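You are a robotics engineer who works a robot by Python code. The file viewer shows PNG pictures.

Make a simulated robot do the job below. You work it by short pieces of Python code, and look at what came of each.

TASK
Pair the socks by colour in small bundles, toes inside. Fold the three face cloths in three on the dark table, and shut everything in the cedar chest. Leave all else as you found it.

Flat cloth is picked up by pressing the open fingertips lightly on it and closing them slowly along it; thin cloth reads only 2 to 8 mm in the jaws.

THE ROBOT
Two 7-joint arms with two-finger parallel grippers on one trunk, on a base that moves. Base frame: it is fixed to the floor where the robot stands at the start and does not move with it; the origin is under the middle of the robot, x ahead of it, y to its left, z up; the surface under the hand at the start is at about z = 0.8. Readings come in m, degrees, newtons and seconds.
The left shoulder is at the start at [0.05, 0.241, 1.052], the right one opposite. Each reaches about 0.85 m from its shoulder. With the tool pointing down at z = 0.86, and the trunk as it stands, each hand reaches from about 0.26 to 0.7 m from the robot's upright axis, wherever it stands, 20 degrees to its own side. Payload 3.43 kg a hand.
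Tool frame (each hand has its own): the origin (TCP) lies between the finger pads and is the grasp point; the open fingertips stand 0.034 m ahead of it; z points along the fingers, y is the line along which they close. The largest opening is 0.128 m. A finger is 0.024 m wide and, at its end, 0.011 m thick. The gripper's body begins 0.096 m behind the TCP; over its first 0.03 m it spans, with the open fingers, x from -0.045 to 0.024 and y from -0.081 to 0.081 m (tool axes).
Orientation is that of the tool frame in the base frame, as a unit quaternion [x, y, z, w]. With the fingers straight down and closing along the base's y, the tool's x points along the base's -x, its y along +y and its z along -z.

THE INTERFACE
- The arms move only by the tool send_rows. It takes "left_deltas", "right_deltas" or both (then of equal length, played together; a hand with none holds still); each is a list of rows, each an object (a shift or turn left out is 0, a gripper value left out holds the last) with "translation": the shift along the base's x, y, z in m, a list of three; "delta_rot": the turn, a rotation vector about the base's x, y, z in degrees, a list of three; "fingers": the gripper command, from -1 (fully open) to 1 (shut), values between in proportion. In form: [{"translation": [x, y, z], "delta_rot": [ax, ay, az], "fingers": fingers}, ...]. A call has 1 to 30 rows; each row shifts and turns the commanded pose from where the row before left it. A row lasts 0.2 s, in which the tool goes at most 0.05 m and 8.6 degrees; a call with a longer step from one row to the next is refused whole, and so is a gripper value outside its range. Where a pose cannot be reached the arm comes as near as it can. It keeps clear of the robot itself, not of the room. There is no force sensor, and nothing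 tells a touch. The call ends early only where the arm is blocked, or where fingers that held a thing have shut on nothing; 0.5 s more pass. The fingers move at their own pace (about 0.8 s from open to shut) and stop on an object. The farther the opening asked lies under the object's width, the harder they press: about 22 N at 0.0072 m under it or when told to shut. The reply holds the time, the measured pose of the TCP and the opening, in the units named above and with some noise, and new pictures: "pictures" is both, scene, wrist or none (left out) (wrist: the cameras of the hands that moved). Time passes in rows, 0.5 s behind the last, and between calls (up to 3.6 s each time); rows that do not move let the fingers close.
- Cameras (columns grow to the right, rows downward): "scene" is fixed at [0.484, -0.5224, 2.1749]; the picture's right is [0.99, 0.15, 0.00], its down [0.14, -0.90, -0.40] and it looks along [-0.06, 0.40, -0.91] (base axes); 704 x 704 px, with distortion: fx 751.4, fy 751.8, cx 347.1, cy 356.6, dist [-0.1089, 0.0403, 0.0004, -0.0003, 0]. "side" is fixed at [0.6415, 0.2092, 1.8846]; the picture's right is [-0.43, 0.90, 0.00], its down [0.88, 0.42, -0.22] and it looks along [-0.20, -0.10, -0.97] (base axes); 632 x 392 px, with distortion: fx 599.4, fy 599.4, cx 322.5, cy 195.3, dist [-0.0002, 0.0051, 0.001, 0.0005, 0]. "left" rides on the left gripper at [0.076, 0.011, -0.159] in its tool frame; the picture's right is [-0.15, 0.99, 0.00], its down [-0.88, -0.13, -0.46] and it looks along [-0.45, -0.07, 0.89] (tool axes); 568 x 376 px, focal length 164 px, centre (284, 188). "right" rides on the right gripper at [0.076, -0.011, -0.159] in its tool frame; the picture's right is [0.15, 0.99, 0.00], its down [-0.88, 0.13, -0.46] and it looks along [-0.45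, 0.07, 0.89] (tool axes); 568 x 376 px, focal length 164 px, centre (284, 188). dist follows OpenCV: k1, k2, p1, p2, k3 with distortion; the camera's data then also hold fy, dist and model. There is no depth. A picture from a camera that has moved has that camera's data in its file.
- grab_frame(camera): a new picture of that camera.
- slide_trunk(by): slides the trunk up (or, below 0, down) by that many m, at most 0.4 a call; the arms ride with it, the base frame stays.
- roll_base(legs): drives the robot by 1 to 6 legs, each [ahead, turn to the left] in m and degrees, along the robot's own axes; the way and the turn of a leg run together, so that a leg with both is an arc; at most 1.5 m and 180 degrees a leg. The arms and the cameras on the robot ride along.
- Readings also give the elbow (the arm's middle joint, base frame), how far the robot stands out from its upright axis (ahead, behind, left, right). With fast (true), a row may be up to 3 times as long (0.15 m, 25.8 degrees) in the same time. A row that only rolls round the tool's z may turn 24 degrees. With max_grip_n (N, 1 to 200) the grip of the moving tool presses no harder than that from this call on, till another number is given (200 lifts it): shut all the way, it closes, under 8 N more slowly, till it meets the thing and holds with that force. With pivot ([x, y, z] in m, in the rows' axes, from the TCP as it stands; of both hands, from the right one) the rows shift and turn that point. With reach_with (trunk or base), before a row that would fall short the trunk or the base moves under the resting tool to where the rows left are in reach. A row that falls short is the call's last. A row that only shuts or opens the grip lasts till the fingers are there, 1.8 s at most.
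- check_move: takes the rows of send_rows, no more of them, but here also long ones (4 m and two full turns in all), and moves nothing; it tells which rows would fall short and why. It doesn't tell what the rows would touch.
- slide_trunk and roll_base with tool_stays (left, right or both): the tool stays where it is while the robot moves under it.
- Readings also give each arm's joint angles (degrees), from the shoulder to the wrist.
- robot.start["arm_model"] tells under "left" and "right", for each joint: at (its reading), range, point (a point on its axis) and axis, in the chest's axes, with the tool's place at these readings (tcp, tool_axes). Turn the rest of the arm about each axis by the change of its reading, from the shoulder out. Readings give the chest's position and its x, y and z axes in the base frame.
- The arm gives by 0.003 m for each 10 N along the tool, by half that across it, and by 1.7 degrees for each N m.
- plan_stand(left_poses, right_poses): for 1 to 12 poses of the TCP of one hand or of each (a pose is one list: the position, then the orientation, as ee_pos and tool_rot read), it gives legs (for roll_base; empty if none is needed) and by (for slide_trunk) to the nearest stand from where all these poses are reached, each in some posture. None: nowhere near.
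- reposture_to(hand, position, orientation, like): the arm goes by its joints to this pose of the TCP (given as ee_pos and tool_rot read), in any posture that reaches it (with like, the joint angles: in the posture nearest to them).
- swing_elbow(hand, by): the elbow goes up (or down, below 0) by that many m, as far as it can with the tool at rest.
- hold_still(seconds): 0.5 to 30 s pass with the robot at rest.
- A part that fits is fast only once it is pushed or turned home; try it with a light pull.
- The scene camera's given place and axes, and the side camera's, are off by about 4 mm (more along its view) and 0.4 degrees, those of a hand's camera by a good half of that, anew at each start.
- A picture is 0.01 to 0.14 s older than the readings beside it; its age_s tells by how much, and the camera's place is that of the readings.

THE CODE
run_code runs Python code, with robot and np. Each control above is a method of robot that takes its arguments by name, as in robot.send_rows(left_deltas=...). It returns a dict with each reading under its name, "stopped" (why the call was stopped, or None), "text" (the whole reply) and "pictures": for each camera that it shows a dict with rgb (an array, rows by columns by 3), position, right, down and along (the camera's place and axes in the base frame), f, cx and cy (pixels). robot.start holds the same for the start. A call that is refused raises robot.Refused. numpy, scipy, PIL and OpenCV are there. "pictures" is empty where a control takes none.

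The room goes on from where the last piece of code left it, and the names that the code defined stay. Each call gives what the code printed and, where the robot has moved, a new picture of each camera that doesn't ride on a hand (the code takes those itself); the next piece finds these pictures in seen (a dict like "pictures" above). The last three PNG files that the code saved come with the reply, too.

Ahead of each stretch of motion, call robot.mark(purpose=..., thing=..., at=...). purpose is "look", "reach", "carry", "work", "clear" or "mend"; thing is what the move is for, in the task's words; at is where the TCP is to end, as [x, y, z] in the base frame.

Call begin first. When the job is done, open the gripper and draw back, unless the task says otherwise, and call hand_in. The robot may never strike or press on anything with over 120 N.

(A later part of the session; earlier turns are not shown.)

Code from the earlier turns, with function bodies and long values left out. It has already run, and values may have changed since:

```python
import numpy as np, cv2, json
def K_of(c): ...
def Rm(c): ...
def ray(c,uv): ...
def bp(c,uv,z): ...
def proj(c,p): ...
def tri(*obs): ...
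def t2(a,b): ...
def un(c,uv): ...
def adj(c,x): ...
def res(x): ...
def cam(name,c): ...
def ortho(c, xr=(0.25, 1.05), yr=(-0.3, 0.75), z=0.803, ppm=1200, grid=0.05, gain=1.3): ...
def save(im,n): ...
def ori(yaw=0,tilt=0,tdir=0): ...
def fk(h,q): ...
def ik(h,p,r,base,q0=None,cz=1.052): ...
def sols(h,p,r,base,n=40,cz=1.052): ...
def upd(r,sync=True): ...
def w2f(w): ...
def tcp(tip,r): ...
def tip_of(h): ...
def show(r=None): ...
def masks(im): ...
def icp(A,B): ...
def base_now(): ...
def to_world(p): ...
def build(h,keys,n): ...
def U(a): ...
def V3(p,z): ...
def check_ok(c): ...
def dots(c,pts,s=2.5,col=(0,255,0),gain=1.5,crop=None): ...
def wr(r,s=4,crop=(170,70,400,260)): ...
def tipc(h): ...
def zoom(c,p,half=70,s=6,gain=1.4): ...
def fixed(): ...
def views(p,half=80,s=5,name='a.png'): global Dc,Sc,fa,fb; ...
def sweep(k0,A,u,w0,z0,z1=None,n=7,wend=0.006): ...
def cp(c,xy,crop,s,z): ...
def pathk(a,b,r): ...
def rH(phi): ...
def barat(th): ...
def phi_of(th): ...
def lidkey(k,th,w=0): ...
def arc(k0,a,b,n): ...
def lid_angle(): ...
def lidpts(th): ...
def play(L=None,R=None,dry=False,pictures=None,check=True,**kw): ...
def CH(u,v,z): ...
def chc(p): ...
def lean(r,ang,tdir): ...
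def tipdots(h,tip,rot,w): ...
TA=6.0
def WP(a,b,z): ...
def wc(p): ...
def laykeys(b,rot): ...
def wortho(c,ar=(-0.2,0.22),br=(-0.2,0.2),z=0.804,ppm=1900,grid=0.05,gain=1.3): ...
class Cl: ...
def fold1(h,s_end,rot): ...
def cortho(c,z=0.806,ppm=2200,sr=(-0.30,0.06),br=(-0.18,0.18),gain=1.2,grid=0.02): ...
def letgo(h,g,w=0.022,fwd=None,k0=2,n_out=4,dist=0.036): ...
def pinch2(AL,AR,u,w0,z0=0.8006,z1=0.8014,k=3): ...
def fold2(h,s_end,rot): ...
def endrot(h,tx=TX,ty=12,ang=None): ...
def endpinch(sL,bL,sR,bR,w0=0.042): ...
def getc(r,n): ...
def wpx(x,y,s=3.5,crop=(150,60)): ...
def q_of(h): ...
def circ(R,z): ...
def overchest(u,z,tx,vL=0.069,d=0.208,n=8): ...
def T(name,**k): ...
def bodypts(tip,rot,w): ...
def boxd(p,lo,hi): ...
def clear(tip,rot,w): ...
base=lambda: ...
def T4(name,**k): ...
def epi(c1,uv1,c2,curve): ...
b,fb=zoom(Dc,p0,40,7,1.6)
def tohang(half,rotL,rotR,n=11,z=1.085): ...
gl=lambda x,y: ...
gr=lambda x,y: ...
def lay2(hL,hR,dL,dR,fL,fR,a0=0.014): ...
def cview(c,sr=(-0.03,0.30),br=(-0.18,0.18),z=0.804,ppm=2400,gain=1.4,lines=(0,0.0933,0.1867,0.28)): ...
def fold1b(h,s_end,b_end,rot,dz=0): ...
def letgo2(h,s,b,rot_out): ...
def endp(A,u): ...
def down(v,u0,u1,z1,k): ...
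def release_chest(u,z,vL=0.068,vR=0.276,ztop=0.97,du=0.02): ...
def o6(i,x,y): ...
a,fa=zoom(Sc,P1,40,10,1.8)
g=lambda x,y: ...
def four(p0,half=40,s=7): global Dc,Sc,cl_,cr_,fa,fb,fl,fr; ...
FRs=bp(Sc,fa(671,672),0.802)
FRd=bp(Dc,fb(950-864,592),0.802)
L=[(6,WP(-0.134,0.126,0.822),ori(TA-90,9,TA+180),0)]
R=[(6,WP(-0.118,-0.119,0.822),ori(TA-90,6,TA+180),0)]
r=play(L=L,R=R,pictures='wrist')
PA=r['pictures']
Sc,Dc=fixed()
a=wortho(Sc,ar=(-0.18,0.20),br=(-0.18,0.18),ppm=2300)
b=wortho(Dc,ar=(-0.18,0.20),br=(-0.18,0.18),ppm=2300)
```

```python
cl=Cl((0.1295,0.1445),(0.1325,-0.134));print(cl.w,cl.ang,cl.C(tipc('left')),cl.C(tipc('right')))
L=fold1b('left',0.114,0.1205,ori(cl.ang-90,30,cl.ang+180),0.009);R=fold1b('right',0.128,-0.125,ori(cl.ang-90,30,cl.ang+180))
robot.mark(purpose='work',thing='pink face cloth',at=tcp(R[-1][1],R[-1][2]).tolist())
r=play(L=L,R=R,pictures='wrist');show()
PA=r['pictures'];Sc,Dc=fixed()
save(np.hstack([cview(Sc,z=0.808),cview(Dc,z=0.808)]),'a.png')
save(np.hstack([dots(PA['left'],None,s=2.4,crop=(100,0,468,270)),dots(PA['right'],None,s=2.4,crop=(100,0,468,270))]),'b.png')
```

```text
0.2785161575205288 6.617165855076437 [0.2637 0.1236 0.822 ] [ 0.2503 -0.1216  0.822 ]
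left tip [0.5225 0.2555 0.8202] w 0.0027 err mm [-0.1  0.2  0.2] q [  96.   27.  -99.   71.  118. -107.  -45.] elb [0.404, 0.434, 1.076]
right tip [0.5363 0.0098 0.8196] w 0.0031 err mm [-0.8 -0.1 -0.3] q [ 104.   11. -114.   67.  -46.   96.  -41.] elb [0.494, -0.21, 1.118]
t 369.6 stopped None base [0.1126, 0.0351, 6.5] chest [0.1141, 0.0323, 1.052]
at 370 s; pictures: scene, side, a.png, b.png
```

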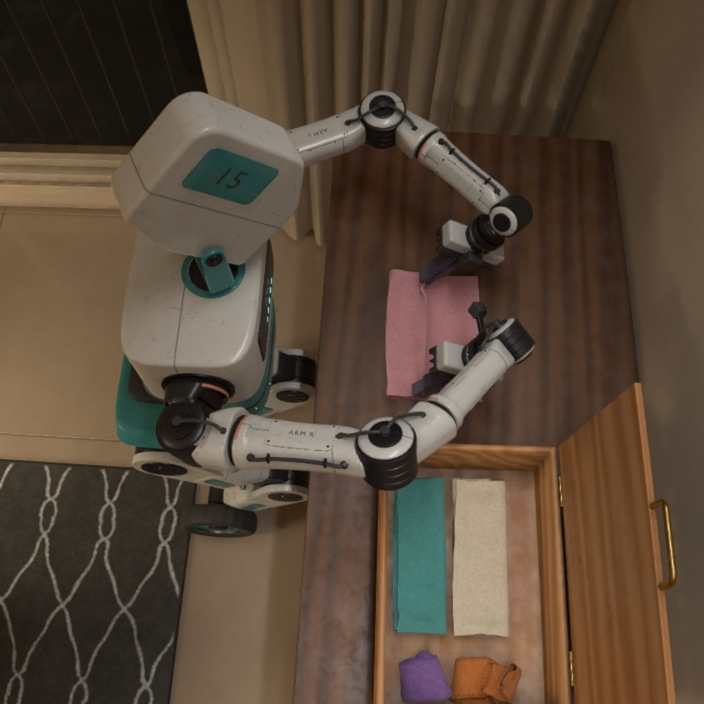

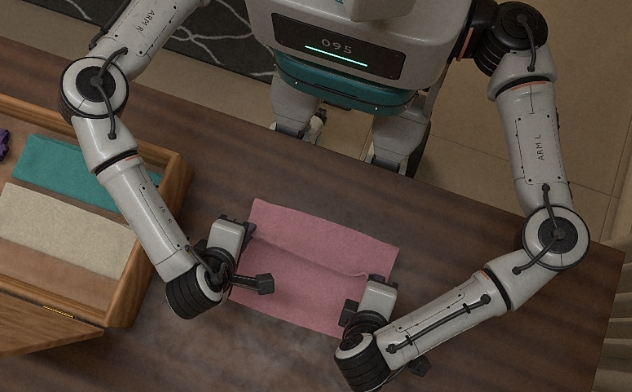

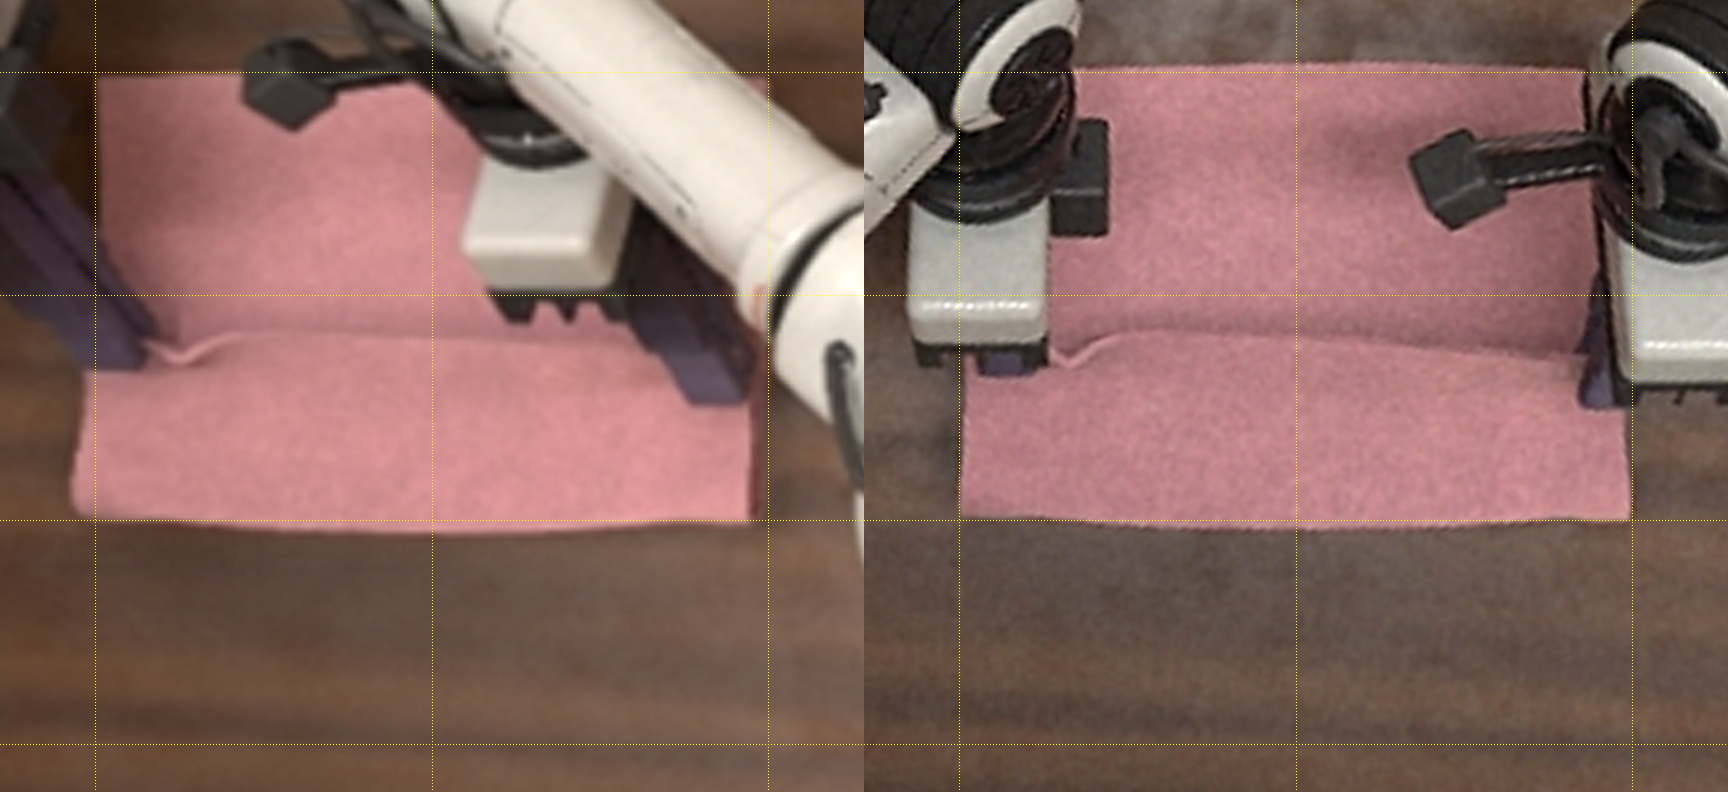

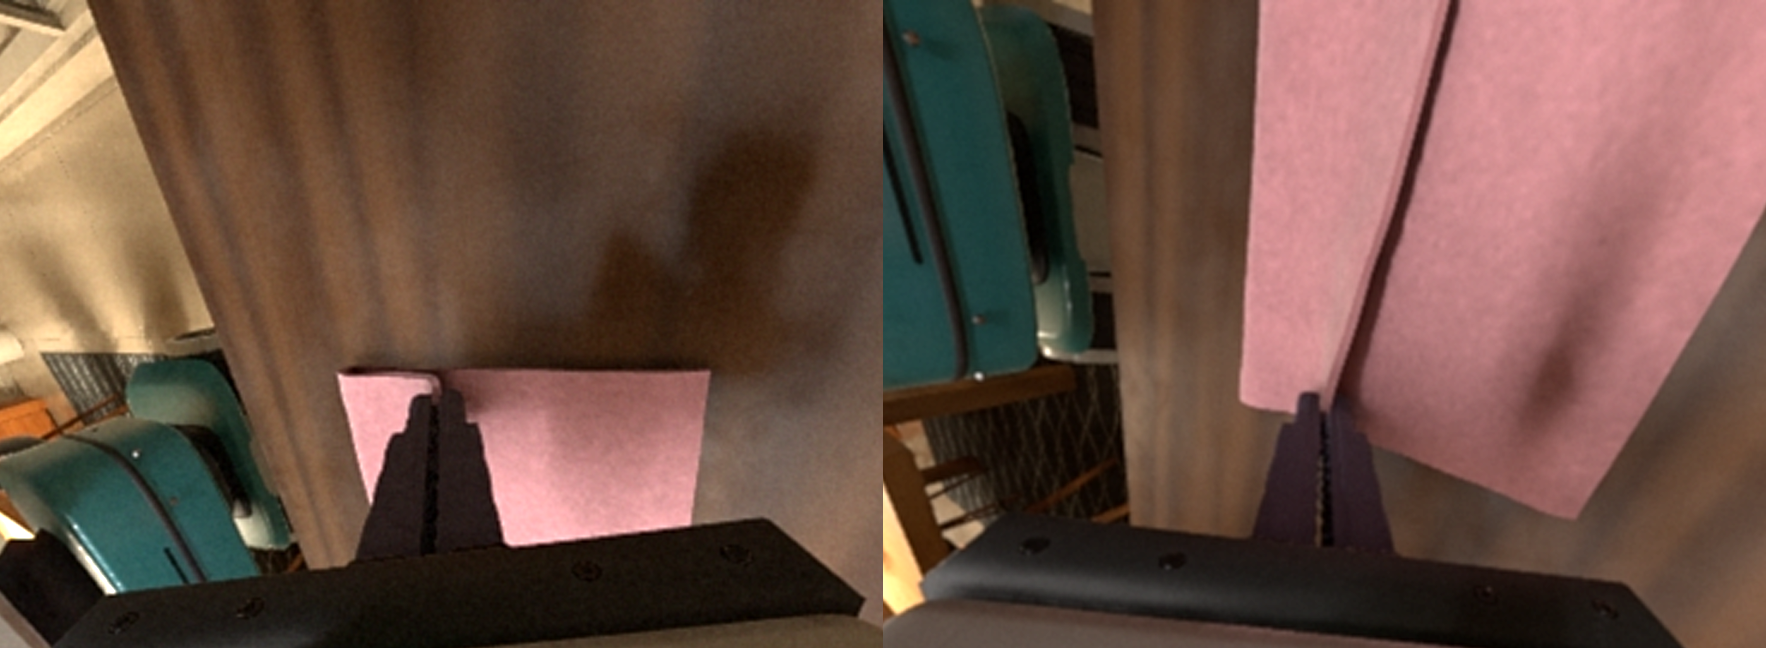

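```python
rFL,rFR=ori(cl.ang-90,5,cl.ang+180),ori(cl.ang-90,5,cl.ang+180)
w0=0.035
AL,AR=cl.P(0.029,0.119,0),cl.P(0.030,-0.120,0)
L=letgo('left',cl.P(0.116,0.1215,0.817),fwd=cl.e1*0.012)+[(14,V3(AL+cl.e1*w0/2,0.826),rFL,w0)]
R=letgo('right',cl.P(0.127,-0.126,0.817),fwd=cl.e1*0.012)+[(14,V3(AR+cl.e1*w0/2,0.826),rFR,w0)]
robot.mark(purpose='reach',thing='pink face cloth',at=tcp(V3(AR,0.801),rFR).tolist())
r=play(L=L,R=R,pictures='wrist');show()
PA=r['pictures'];Sc,Dc=fixed()
save(np.hstack([cview(Sc,z=0.806),cview(Dc,z=0.806)]),'a.png')
save(np.hstack([dots(PA[h],tipdots(h,V3(A+cl.e1*w0/2,0.801),ro,w0),s=4,crop=(170,60,400,250),col=(0,255,0),gain=1.2) for h,A,ro in(('left',AL,rFL),('right',AR,rFR))]),'b.png')
```

```text
left tip [0.6248 0.2659 0.8265] w 0.0357 err mm [ 0.1 -0.   0.5] q [ 103.   28. -104.   74.  106.  -90.  -46.] elb [0.398, 0.435, 1.111]
right tip [0.6512 0.0287 0.8262] w 0.035 err mm [0.2 0.5 0.2] q [ 109.    8. -117.   64.  -58.   82.  -44.] elb [0.487, -0.197, 1.146]
t 373.3 stopped None base [0.1126, 0.0351, 6.5] chest [0.1141, 0.0323, 1.0524]
at 373 s; pictures: scene, side, a.png, b.png
```

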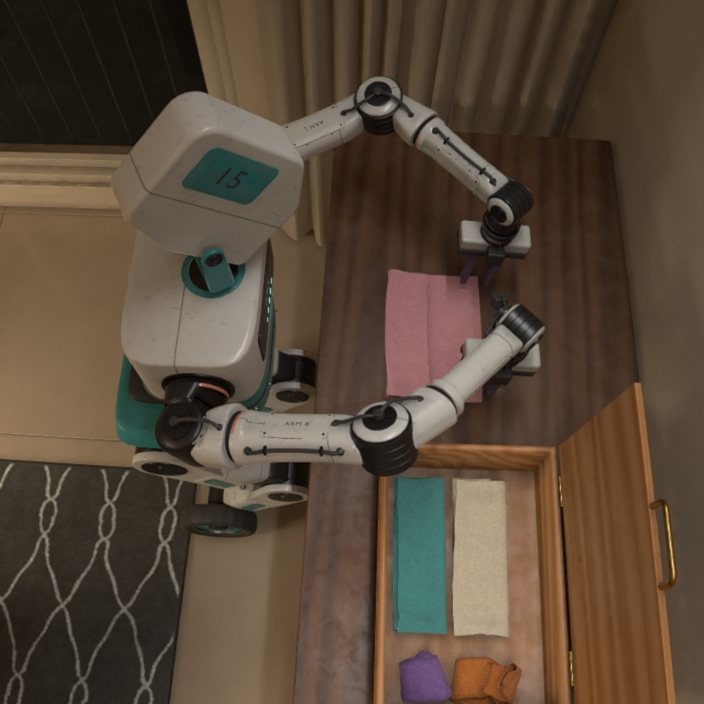

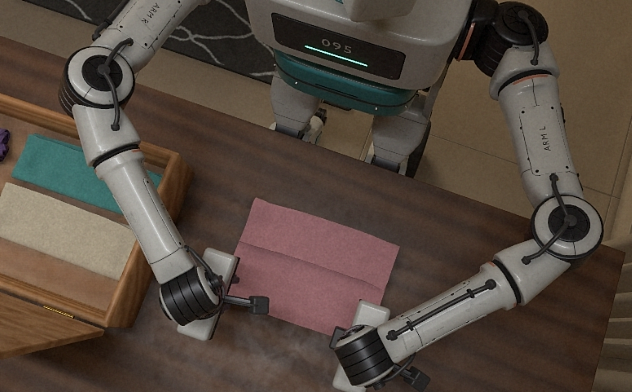

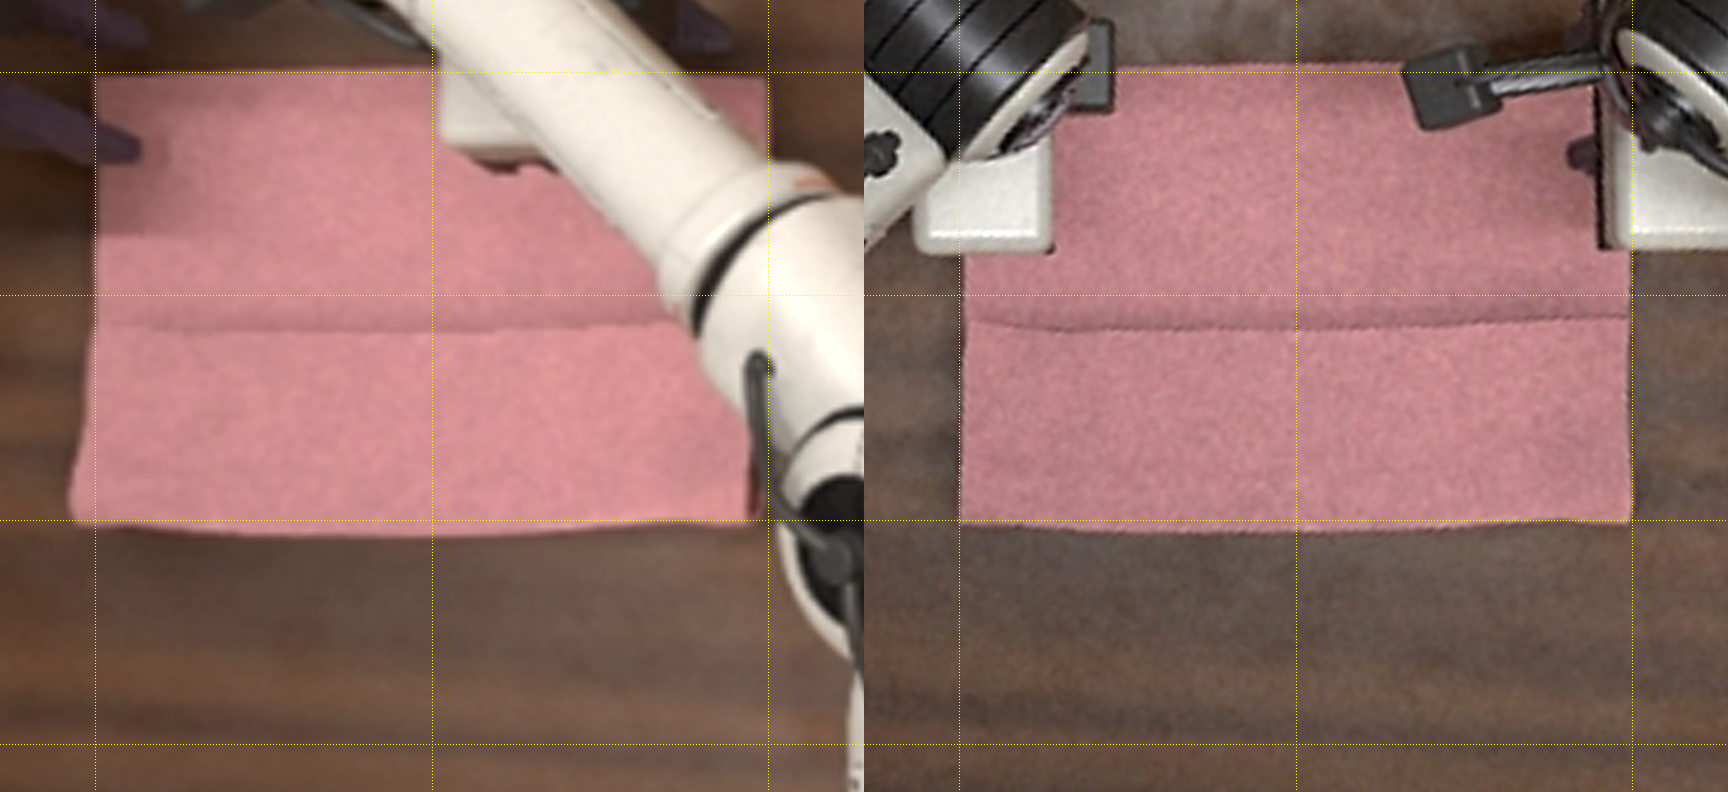

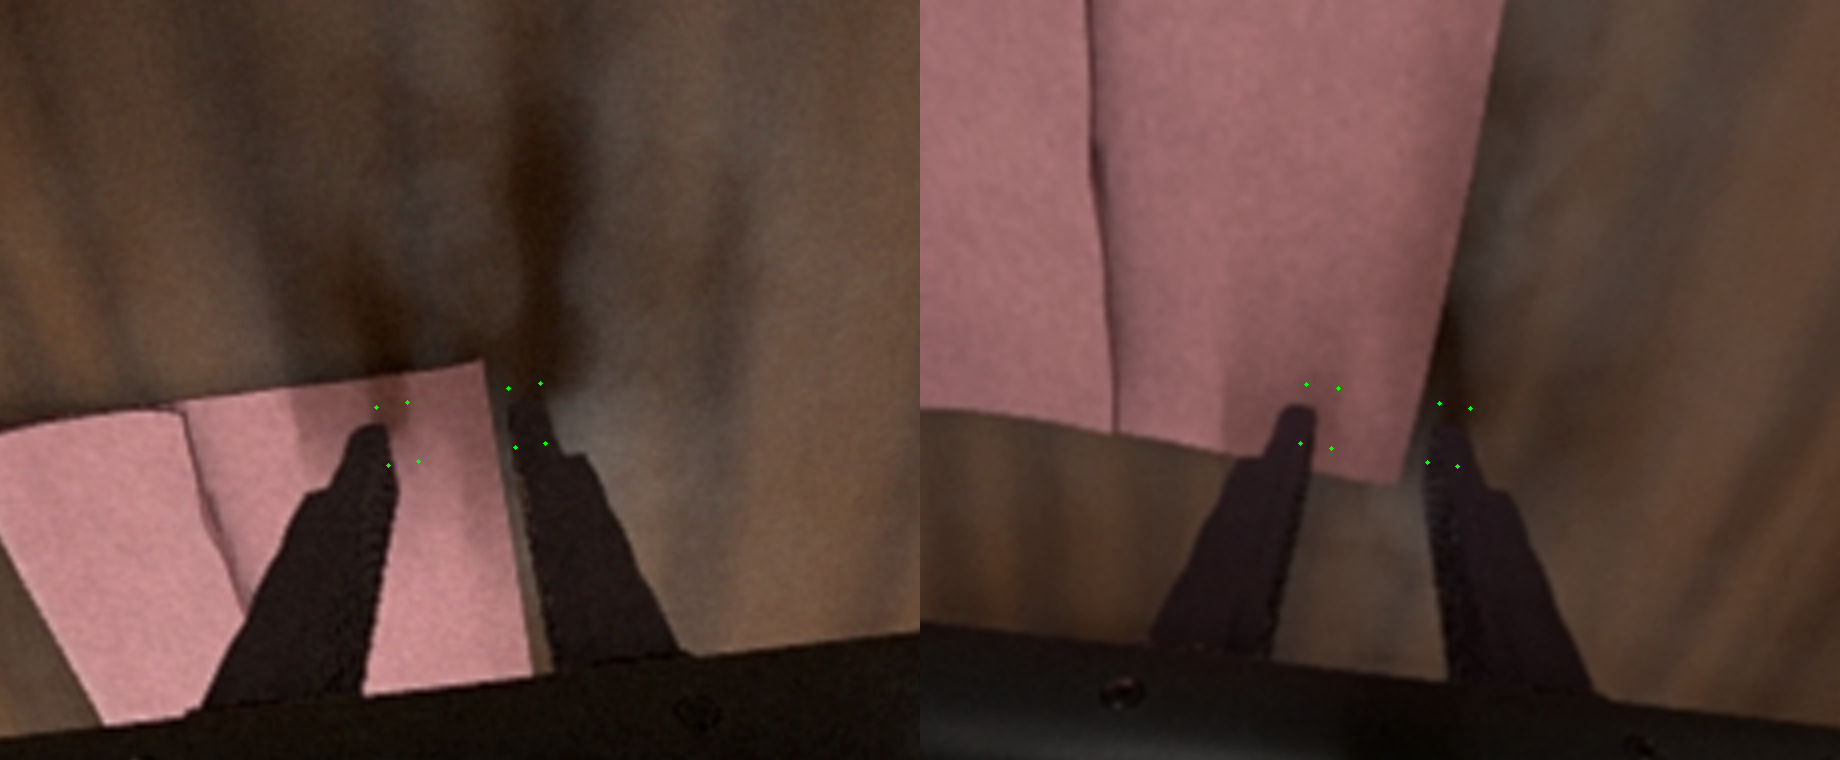

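```python
AL,AR=cl.P(0.031,0.120,0),cl.P(0.032,-0.120,0)
r=play(**pinch2(AL,AR,cl.e1,w0),pictures='wrist');show()
save(wr(r,s=4,crop=(170,60,400,250)),'b.png')
```

```text
left tip [0.608  0.2656 0.8031] w 0.0048 err mm [0.3 0.7 1.7] q [ 101.   31. -104.   80.  104.  -87.  -43.] elb [0.392, 0.449, 1.1]
right tip [0.6346 0.0263 0.8029] w 0.0048 err mm [ 0.2 -0.1  1.5] q [ 109.   11. -118.   71.  -60.   78.  -40.] elb [0.488, -0.209, 1.142]
t 376.0 stopped None base [0.1126, 0.0351, 6.5] chest [0.1139, 0.0323, 1.0524]
at 376 s; pictures: scene, side, b.png
```

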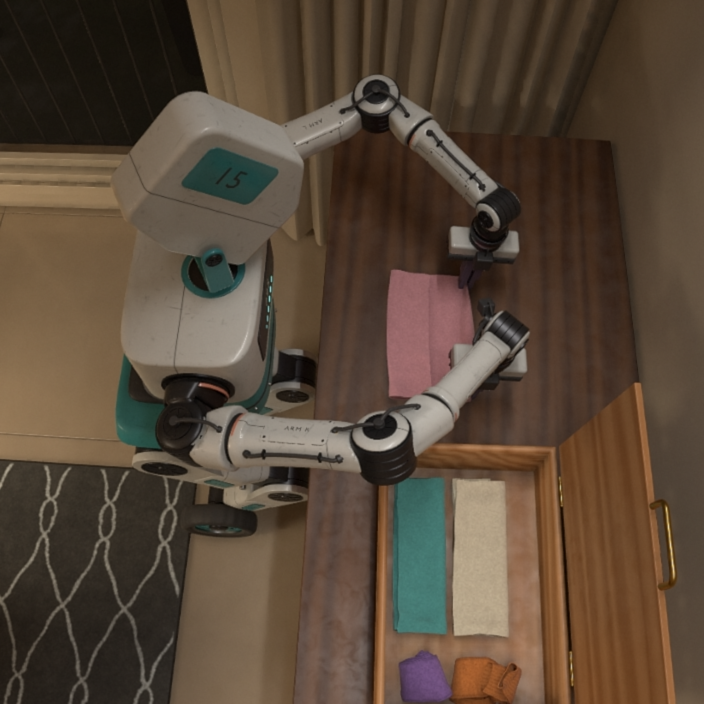

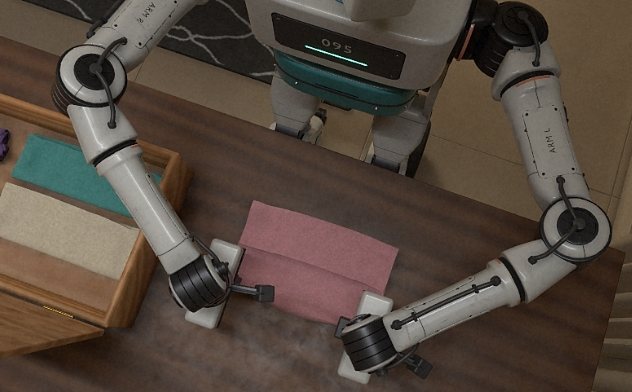

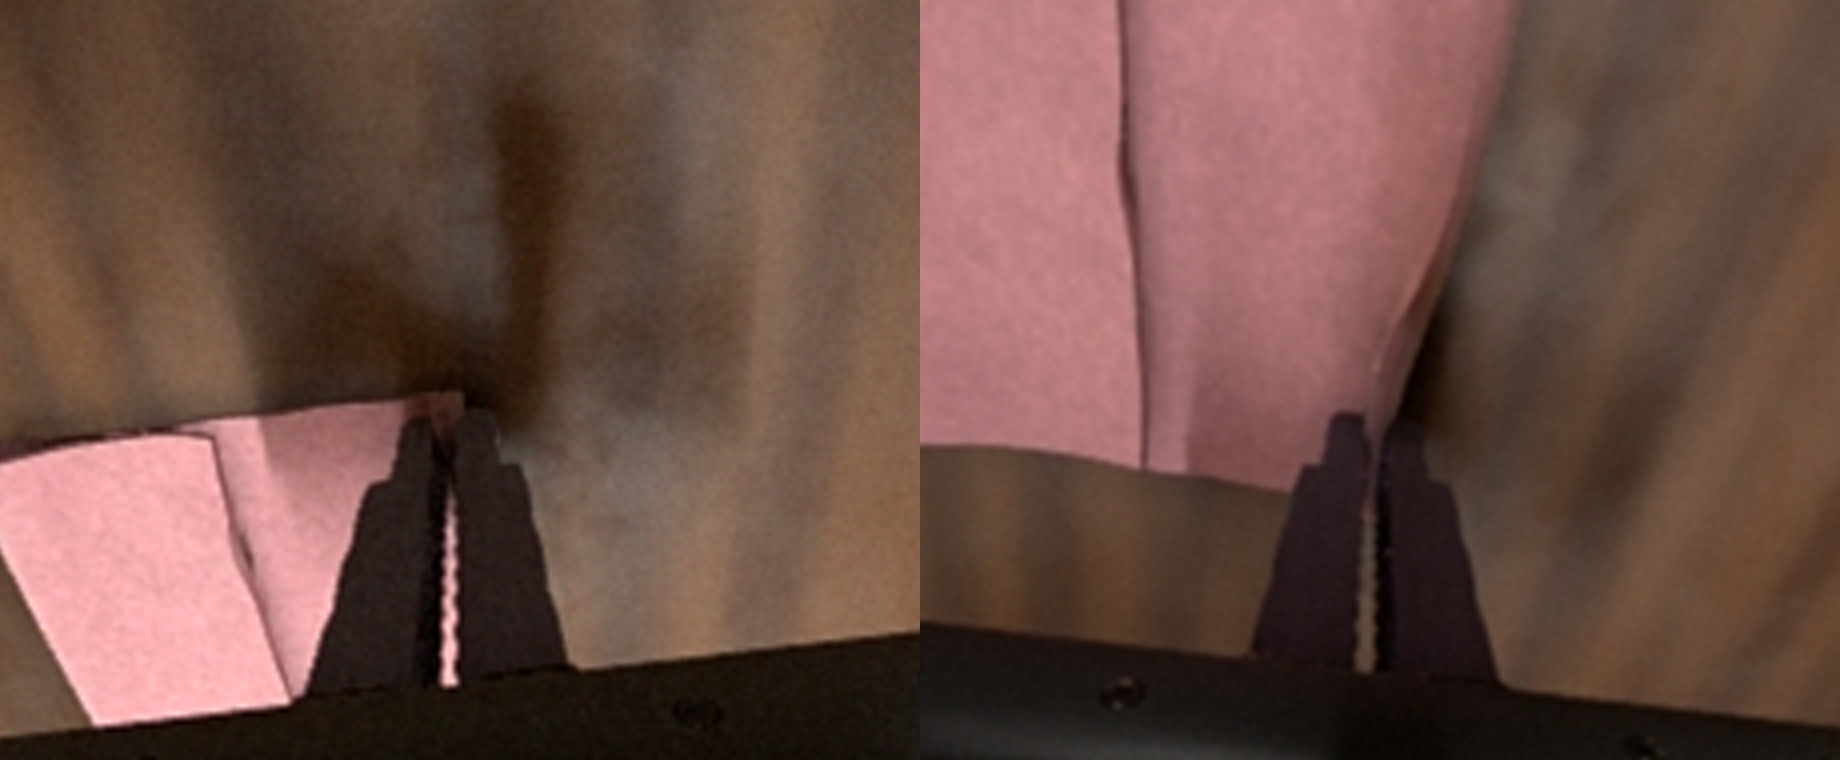

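```python
L=fold2('left',0.148,ori(cl.ang-90,22,cl.ang));R=fold2('right',0.148,ori(cl.ang-90,22,cl.ang))
robot.mark(purpose='work',thing='pink face cloth',at=tcp(R[-1][1],R[-1][2]).tolist())
r=play(L=L,R=R,pictures='wrist');show()
PA=r['pictures'];Sc,Dc=fixed()
save(np.hstack([cview(Sc,z=0.81),cview(Dc,z=0.81)]),'a.png')
save(wr(r,s=3.2,crop=(140,20,430,260)),'b.png')
```

```text
left tip [0.488  0.2512 0.8264] w 0.0048 err mm [-0.8  0.   0.4] q [ 112.   50. -107.  138.   77.  -79.   -1.] elb [0.31, 0.525, 1.126]
right tip [0.5161 0.0132 0.8263] w 0.0044 err mm [-0.3  0.5  0.4] q [ 132.   16. -123.  128.  -90.   57.   16.] elb [0.429, -0.246, 1.248]
t 379.3 stopped None base [0.1126, 0.0351, 6.5] chest [0.1142, 0.0324, 1.0533]
at 379 s; pictures: scene, side, a.png, b.png
```

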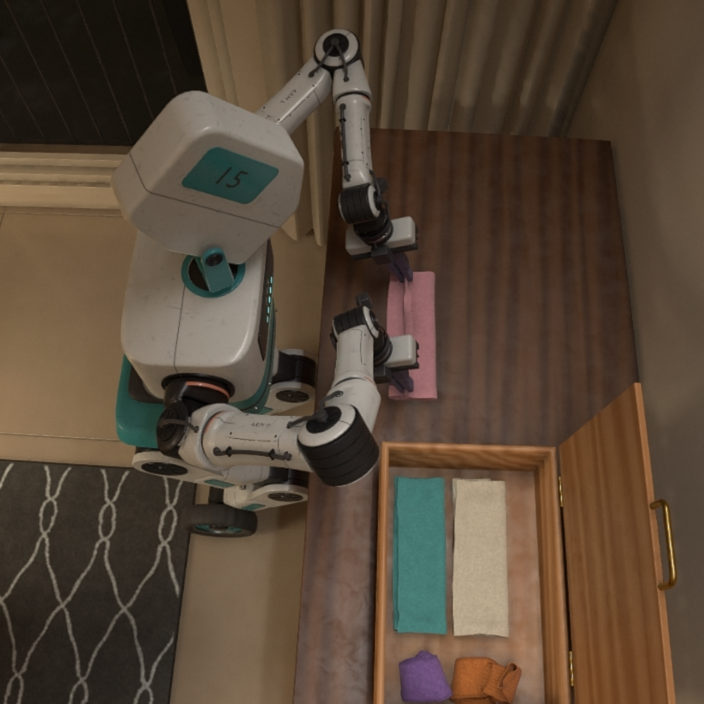

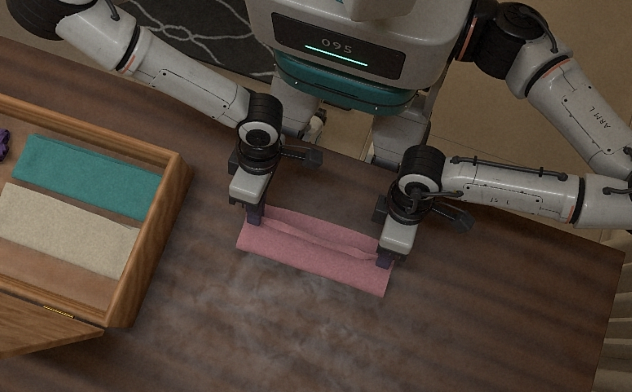

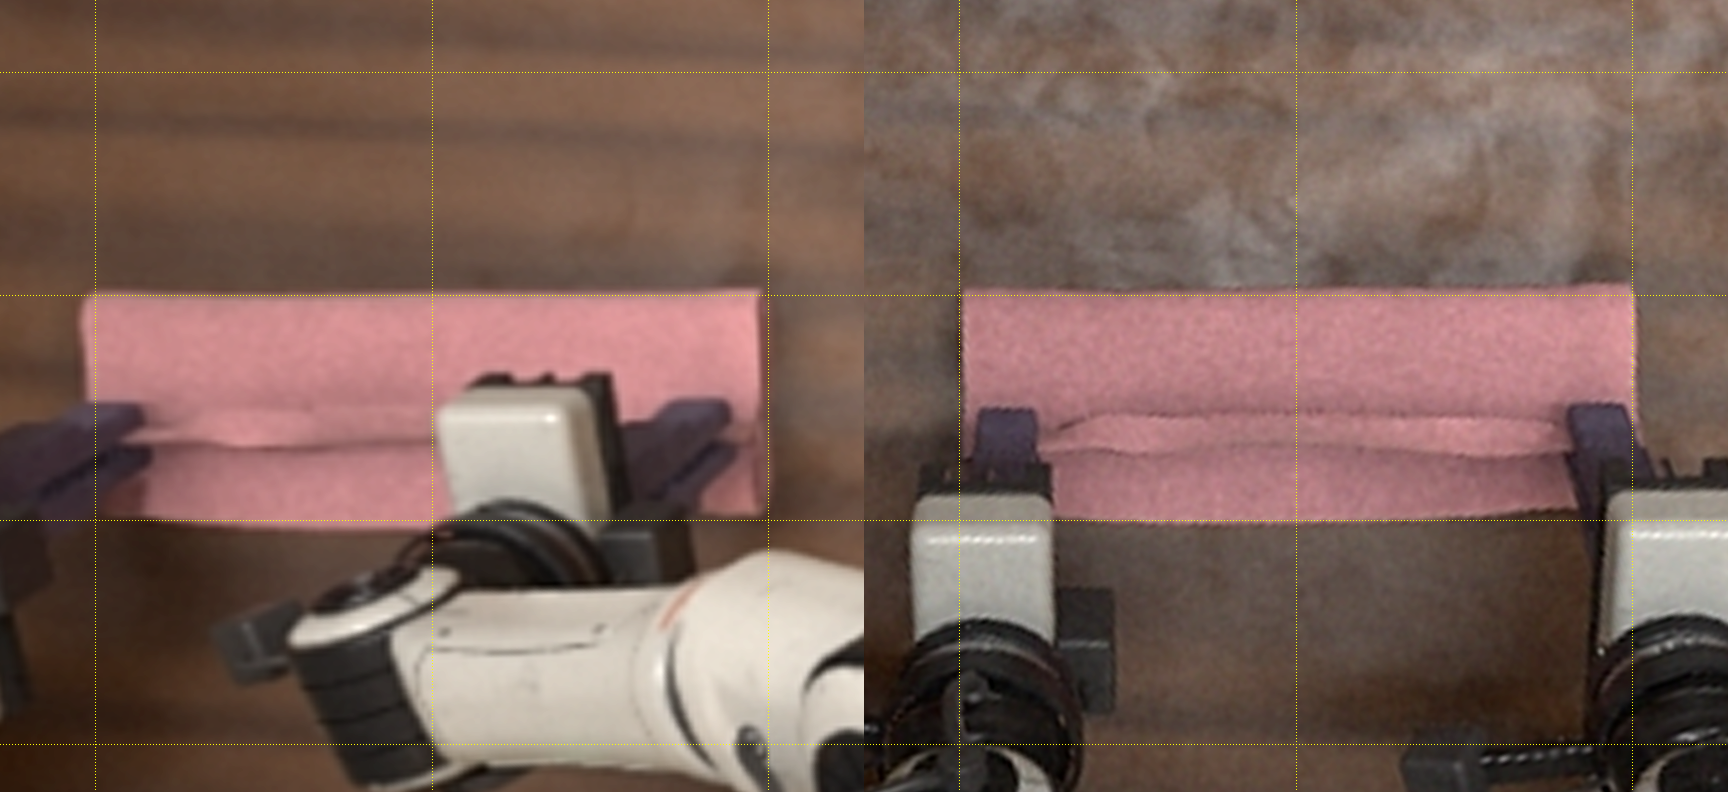

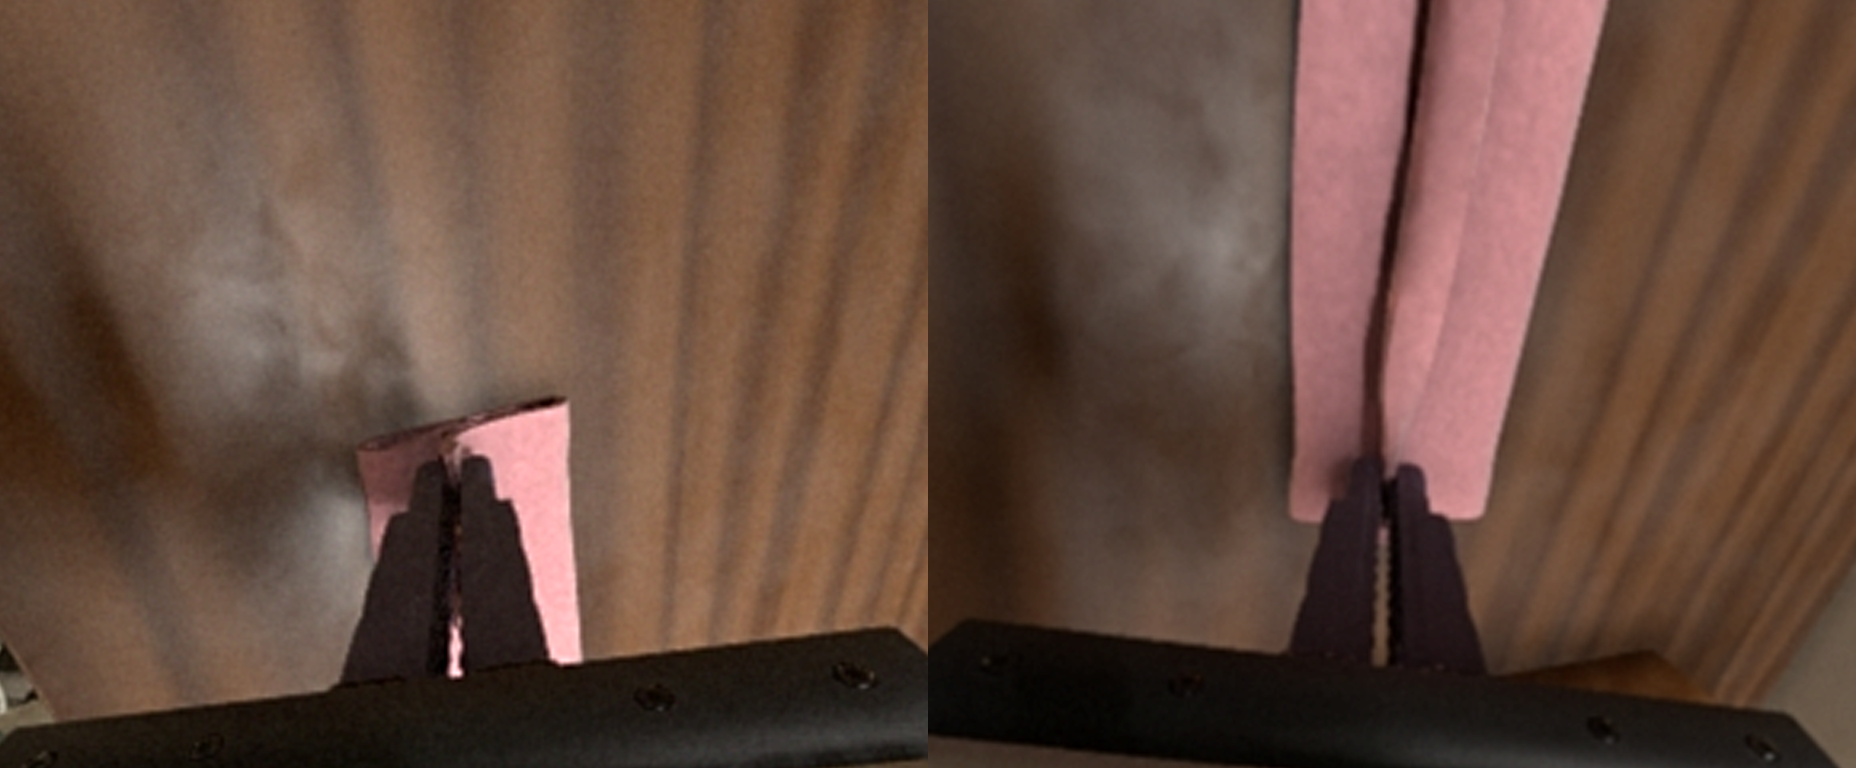

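```python
L=letgo2('left',0.149,0.121,ori(cl.ang-82,12,cl.ang));R=letgo2('right',0.149,-0.119,ori(cl.ang-96,12,cl.ang))
robot.mark(purpose='clear',thing='pink face cloth',at=tcp(R[-1][1],R[-2][2]).tolist())
r=play(L=L,R=R,pictures='wrist');show()
PA=r['pictures'];Sc,Dc=fixed()
save(np.hstack([cview(Sc,z=0.812),cview(Dc,z=0.812)]),'a.png')
save(wr(r,s=3.2,crop=(140,20,430,260)),'b.png')
```

```text
left tip [0.4515 0.2478 0.8586] w 0.0296 err mm [-0.6  0.   0.5] q [ 116.   51. -101.  135.   96.  -84.    1.] elb [0.301, 0.526, 1.141]
right tip [0.479  0.0093 0.8577] w 0.0296 err mm [-0.7  0.  -0.3] q [ 134.   20. -117.  125.  -71.   62.    8.] elb [0.419, -0.267, 1.253]
t 381.8 stopped None base [0.1126, 0.0351, 6.5] chest [0.1141, 0.0324, 1.0526]
at 382 s; pictures: scene, side, a.png, b.png
```

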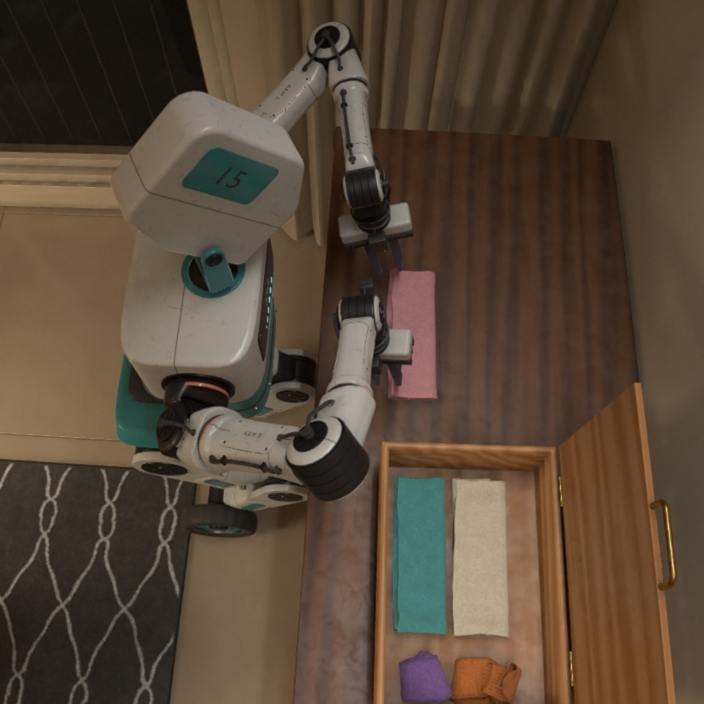

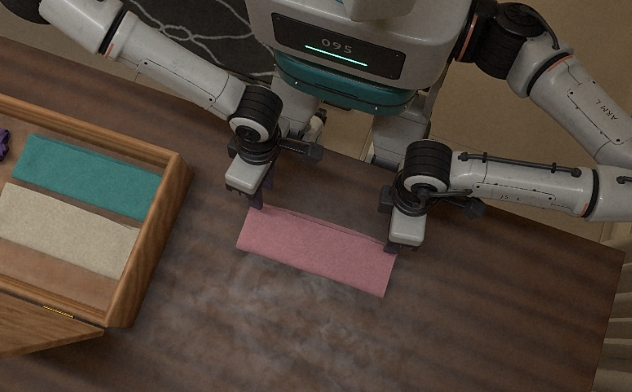

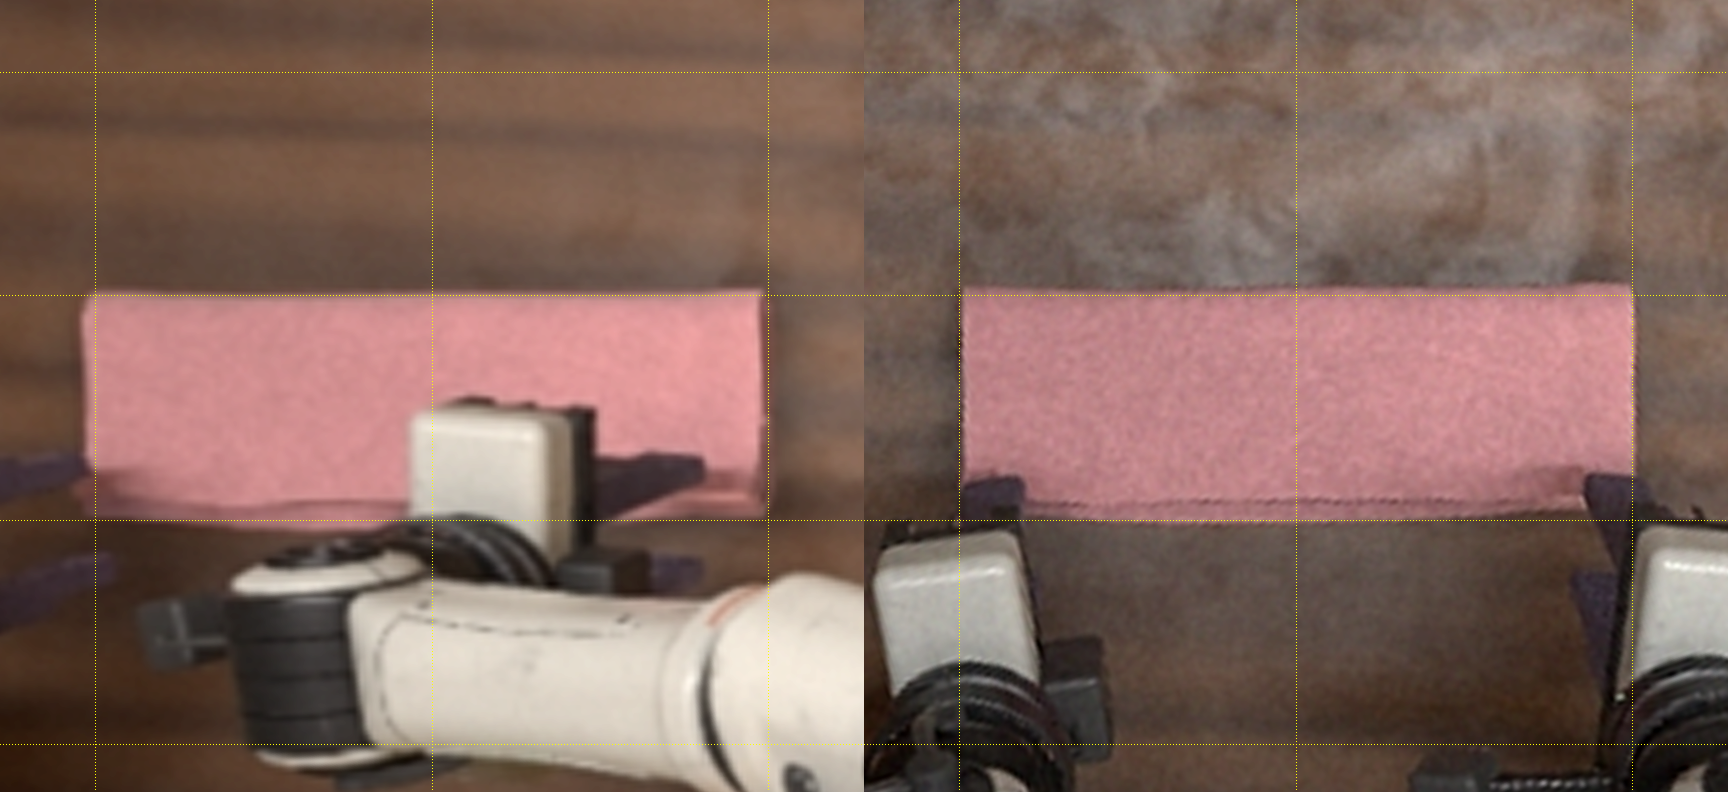

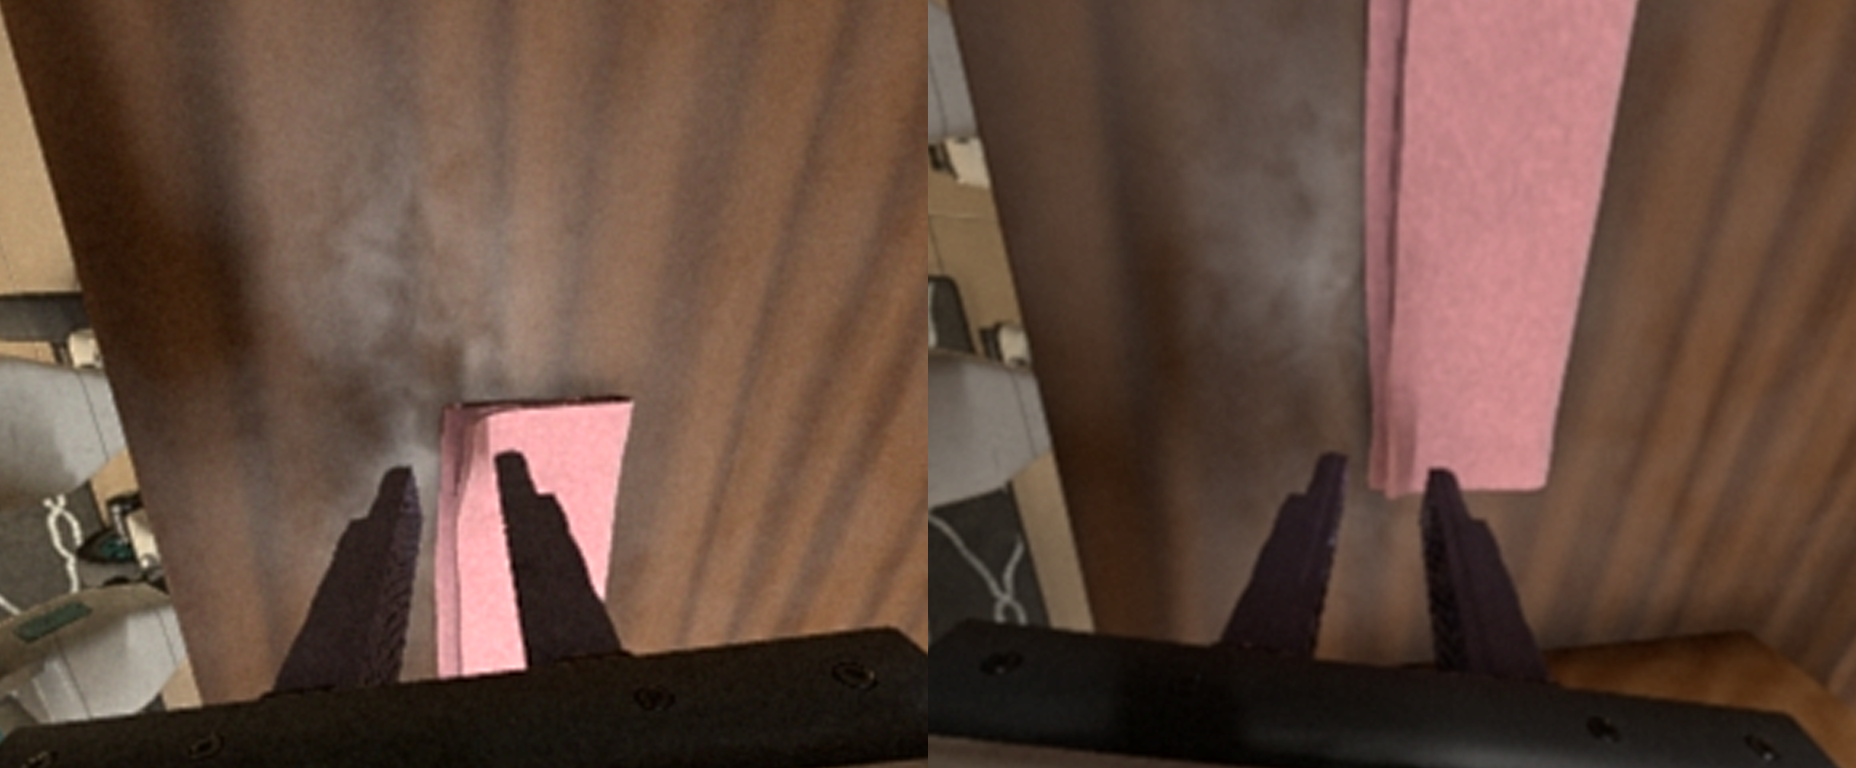

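```python
w0=0.048
eL,eR=endrot('left',11,14),endrot('right',11,14)
AL=cl.P(0.135,0.140+0.009-w0,0);AR=cl.P(0.135,-0.1415-0.007+w0,0)
print(clear(V3(AR-cl.e2*w0/2,0.807),eR,w0))
L=[(5,cl.P(0.15,0.124,0.856),None,w0),(9,V3(AL+cl.e2*w0/2,0.835),eL,w0)];R=[(5,cl.P(0.15,-0.123,0.856),None,w0),(9,V3(AR-cl.e2*w0/2,0.835),eR,w0)]
robot.mark(purpose='reach',thing='pink face cloth',at=tcp(V3(AR,0.809),eR).tolist())
r=play(L=L,R=R,pictures='wrist');show()
PA=r['pictures']
save(np.hstack([dots(PA[h],tipdots(h,V3(A+u*w0/2,0.8095),ro,w0),s=4.5,crop=(185,70,385,240),col=(0,255,0),gain=1.2) for h,A,u,ro in(('left',AL,cl.e2,eL),('right',AR,-cl.e2,eR))]),'b.png')
```

```text
(np.float64(0.0211), np.float64(0.1524))
left tip [0.5013 0.2582 0.8353] w 0.0486 err mm [-0.1  0.6  0.3] q [ 110.   62. -104.  127.   95.  -70.   66.] elb [0.263, 0.557, 1.104]
right tip [0.5295 0.0098 0.835 ] w 0.049 err mm [-0.4  0.2  0. ] q [ 132.   30. -128.  122.  -73.   46.   79.] elb [0.419, -0.319, 1.227]
t 384.6 stopped None base [0.1126, 0.0351, 6.5] chest [0.1141, 0.0323, 1.0522]
at 385 s; pictures: scene, side, b.png
```

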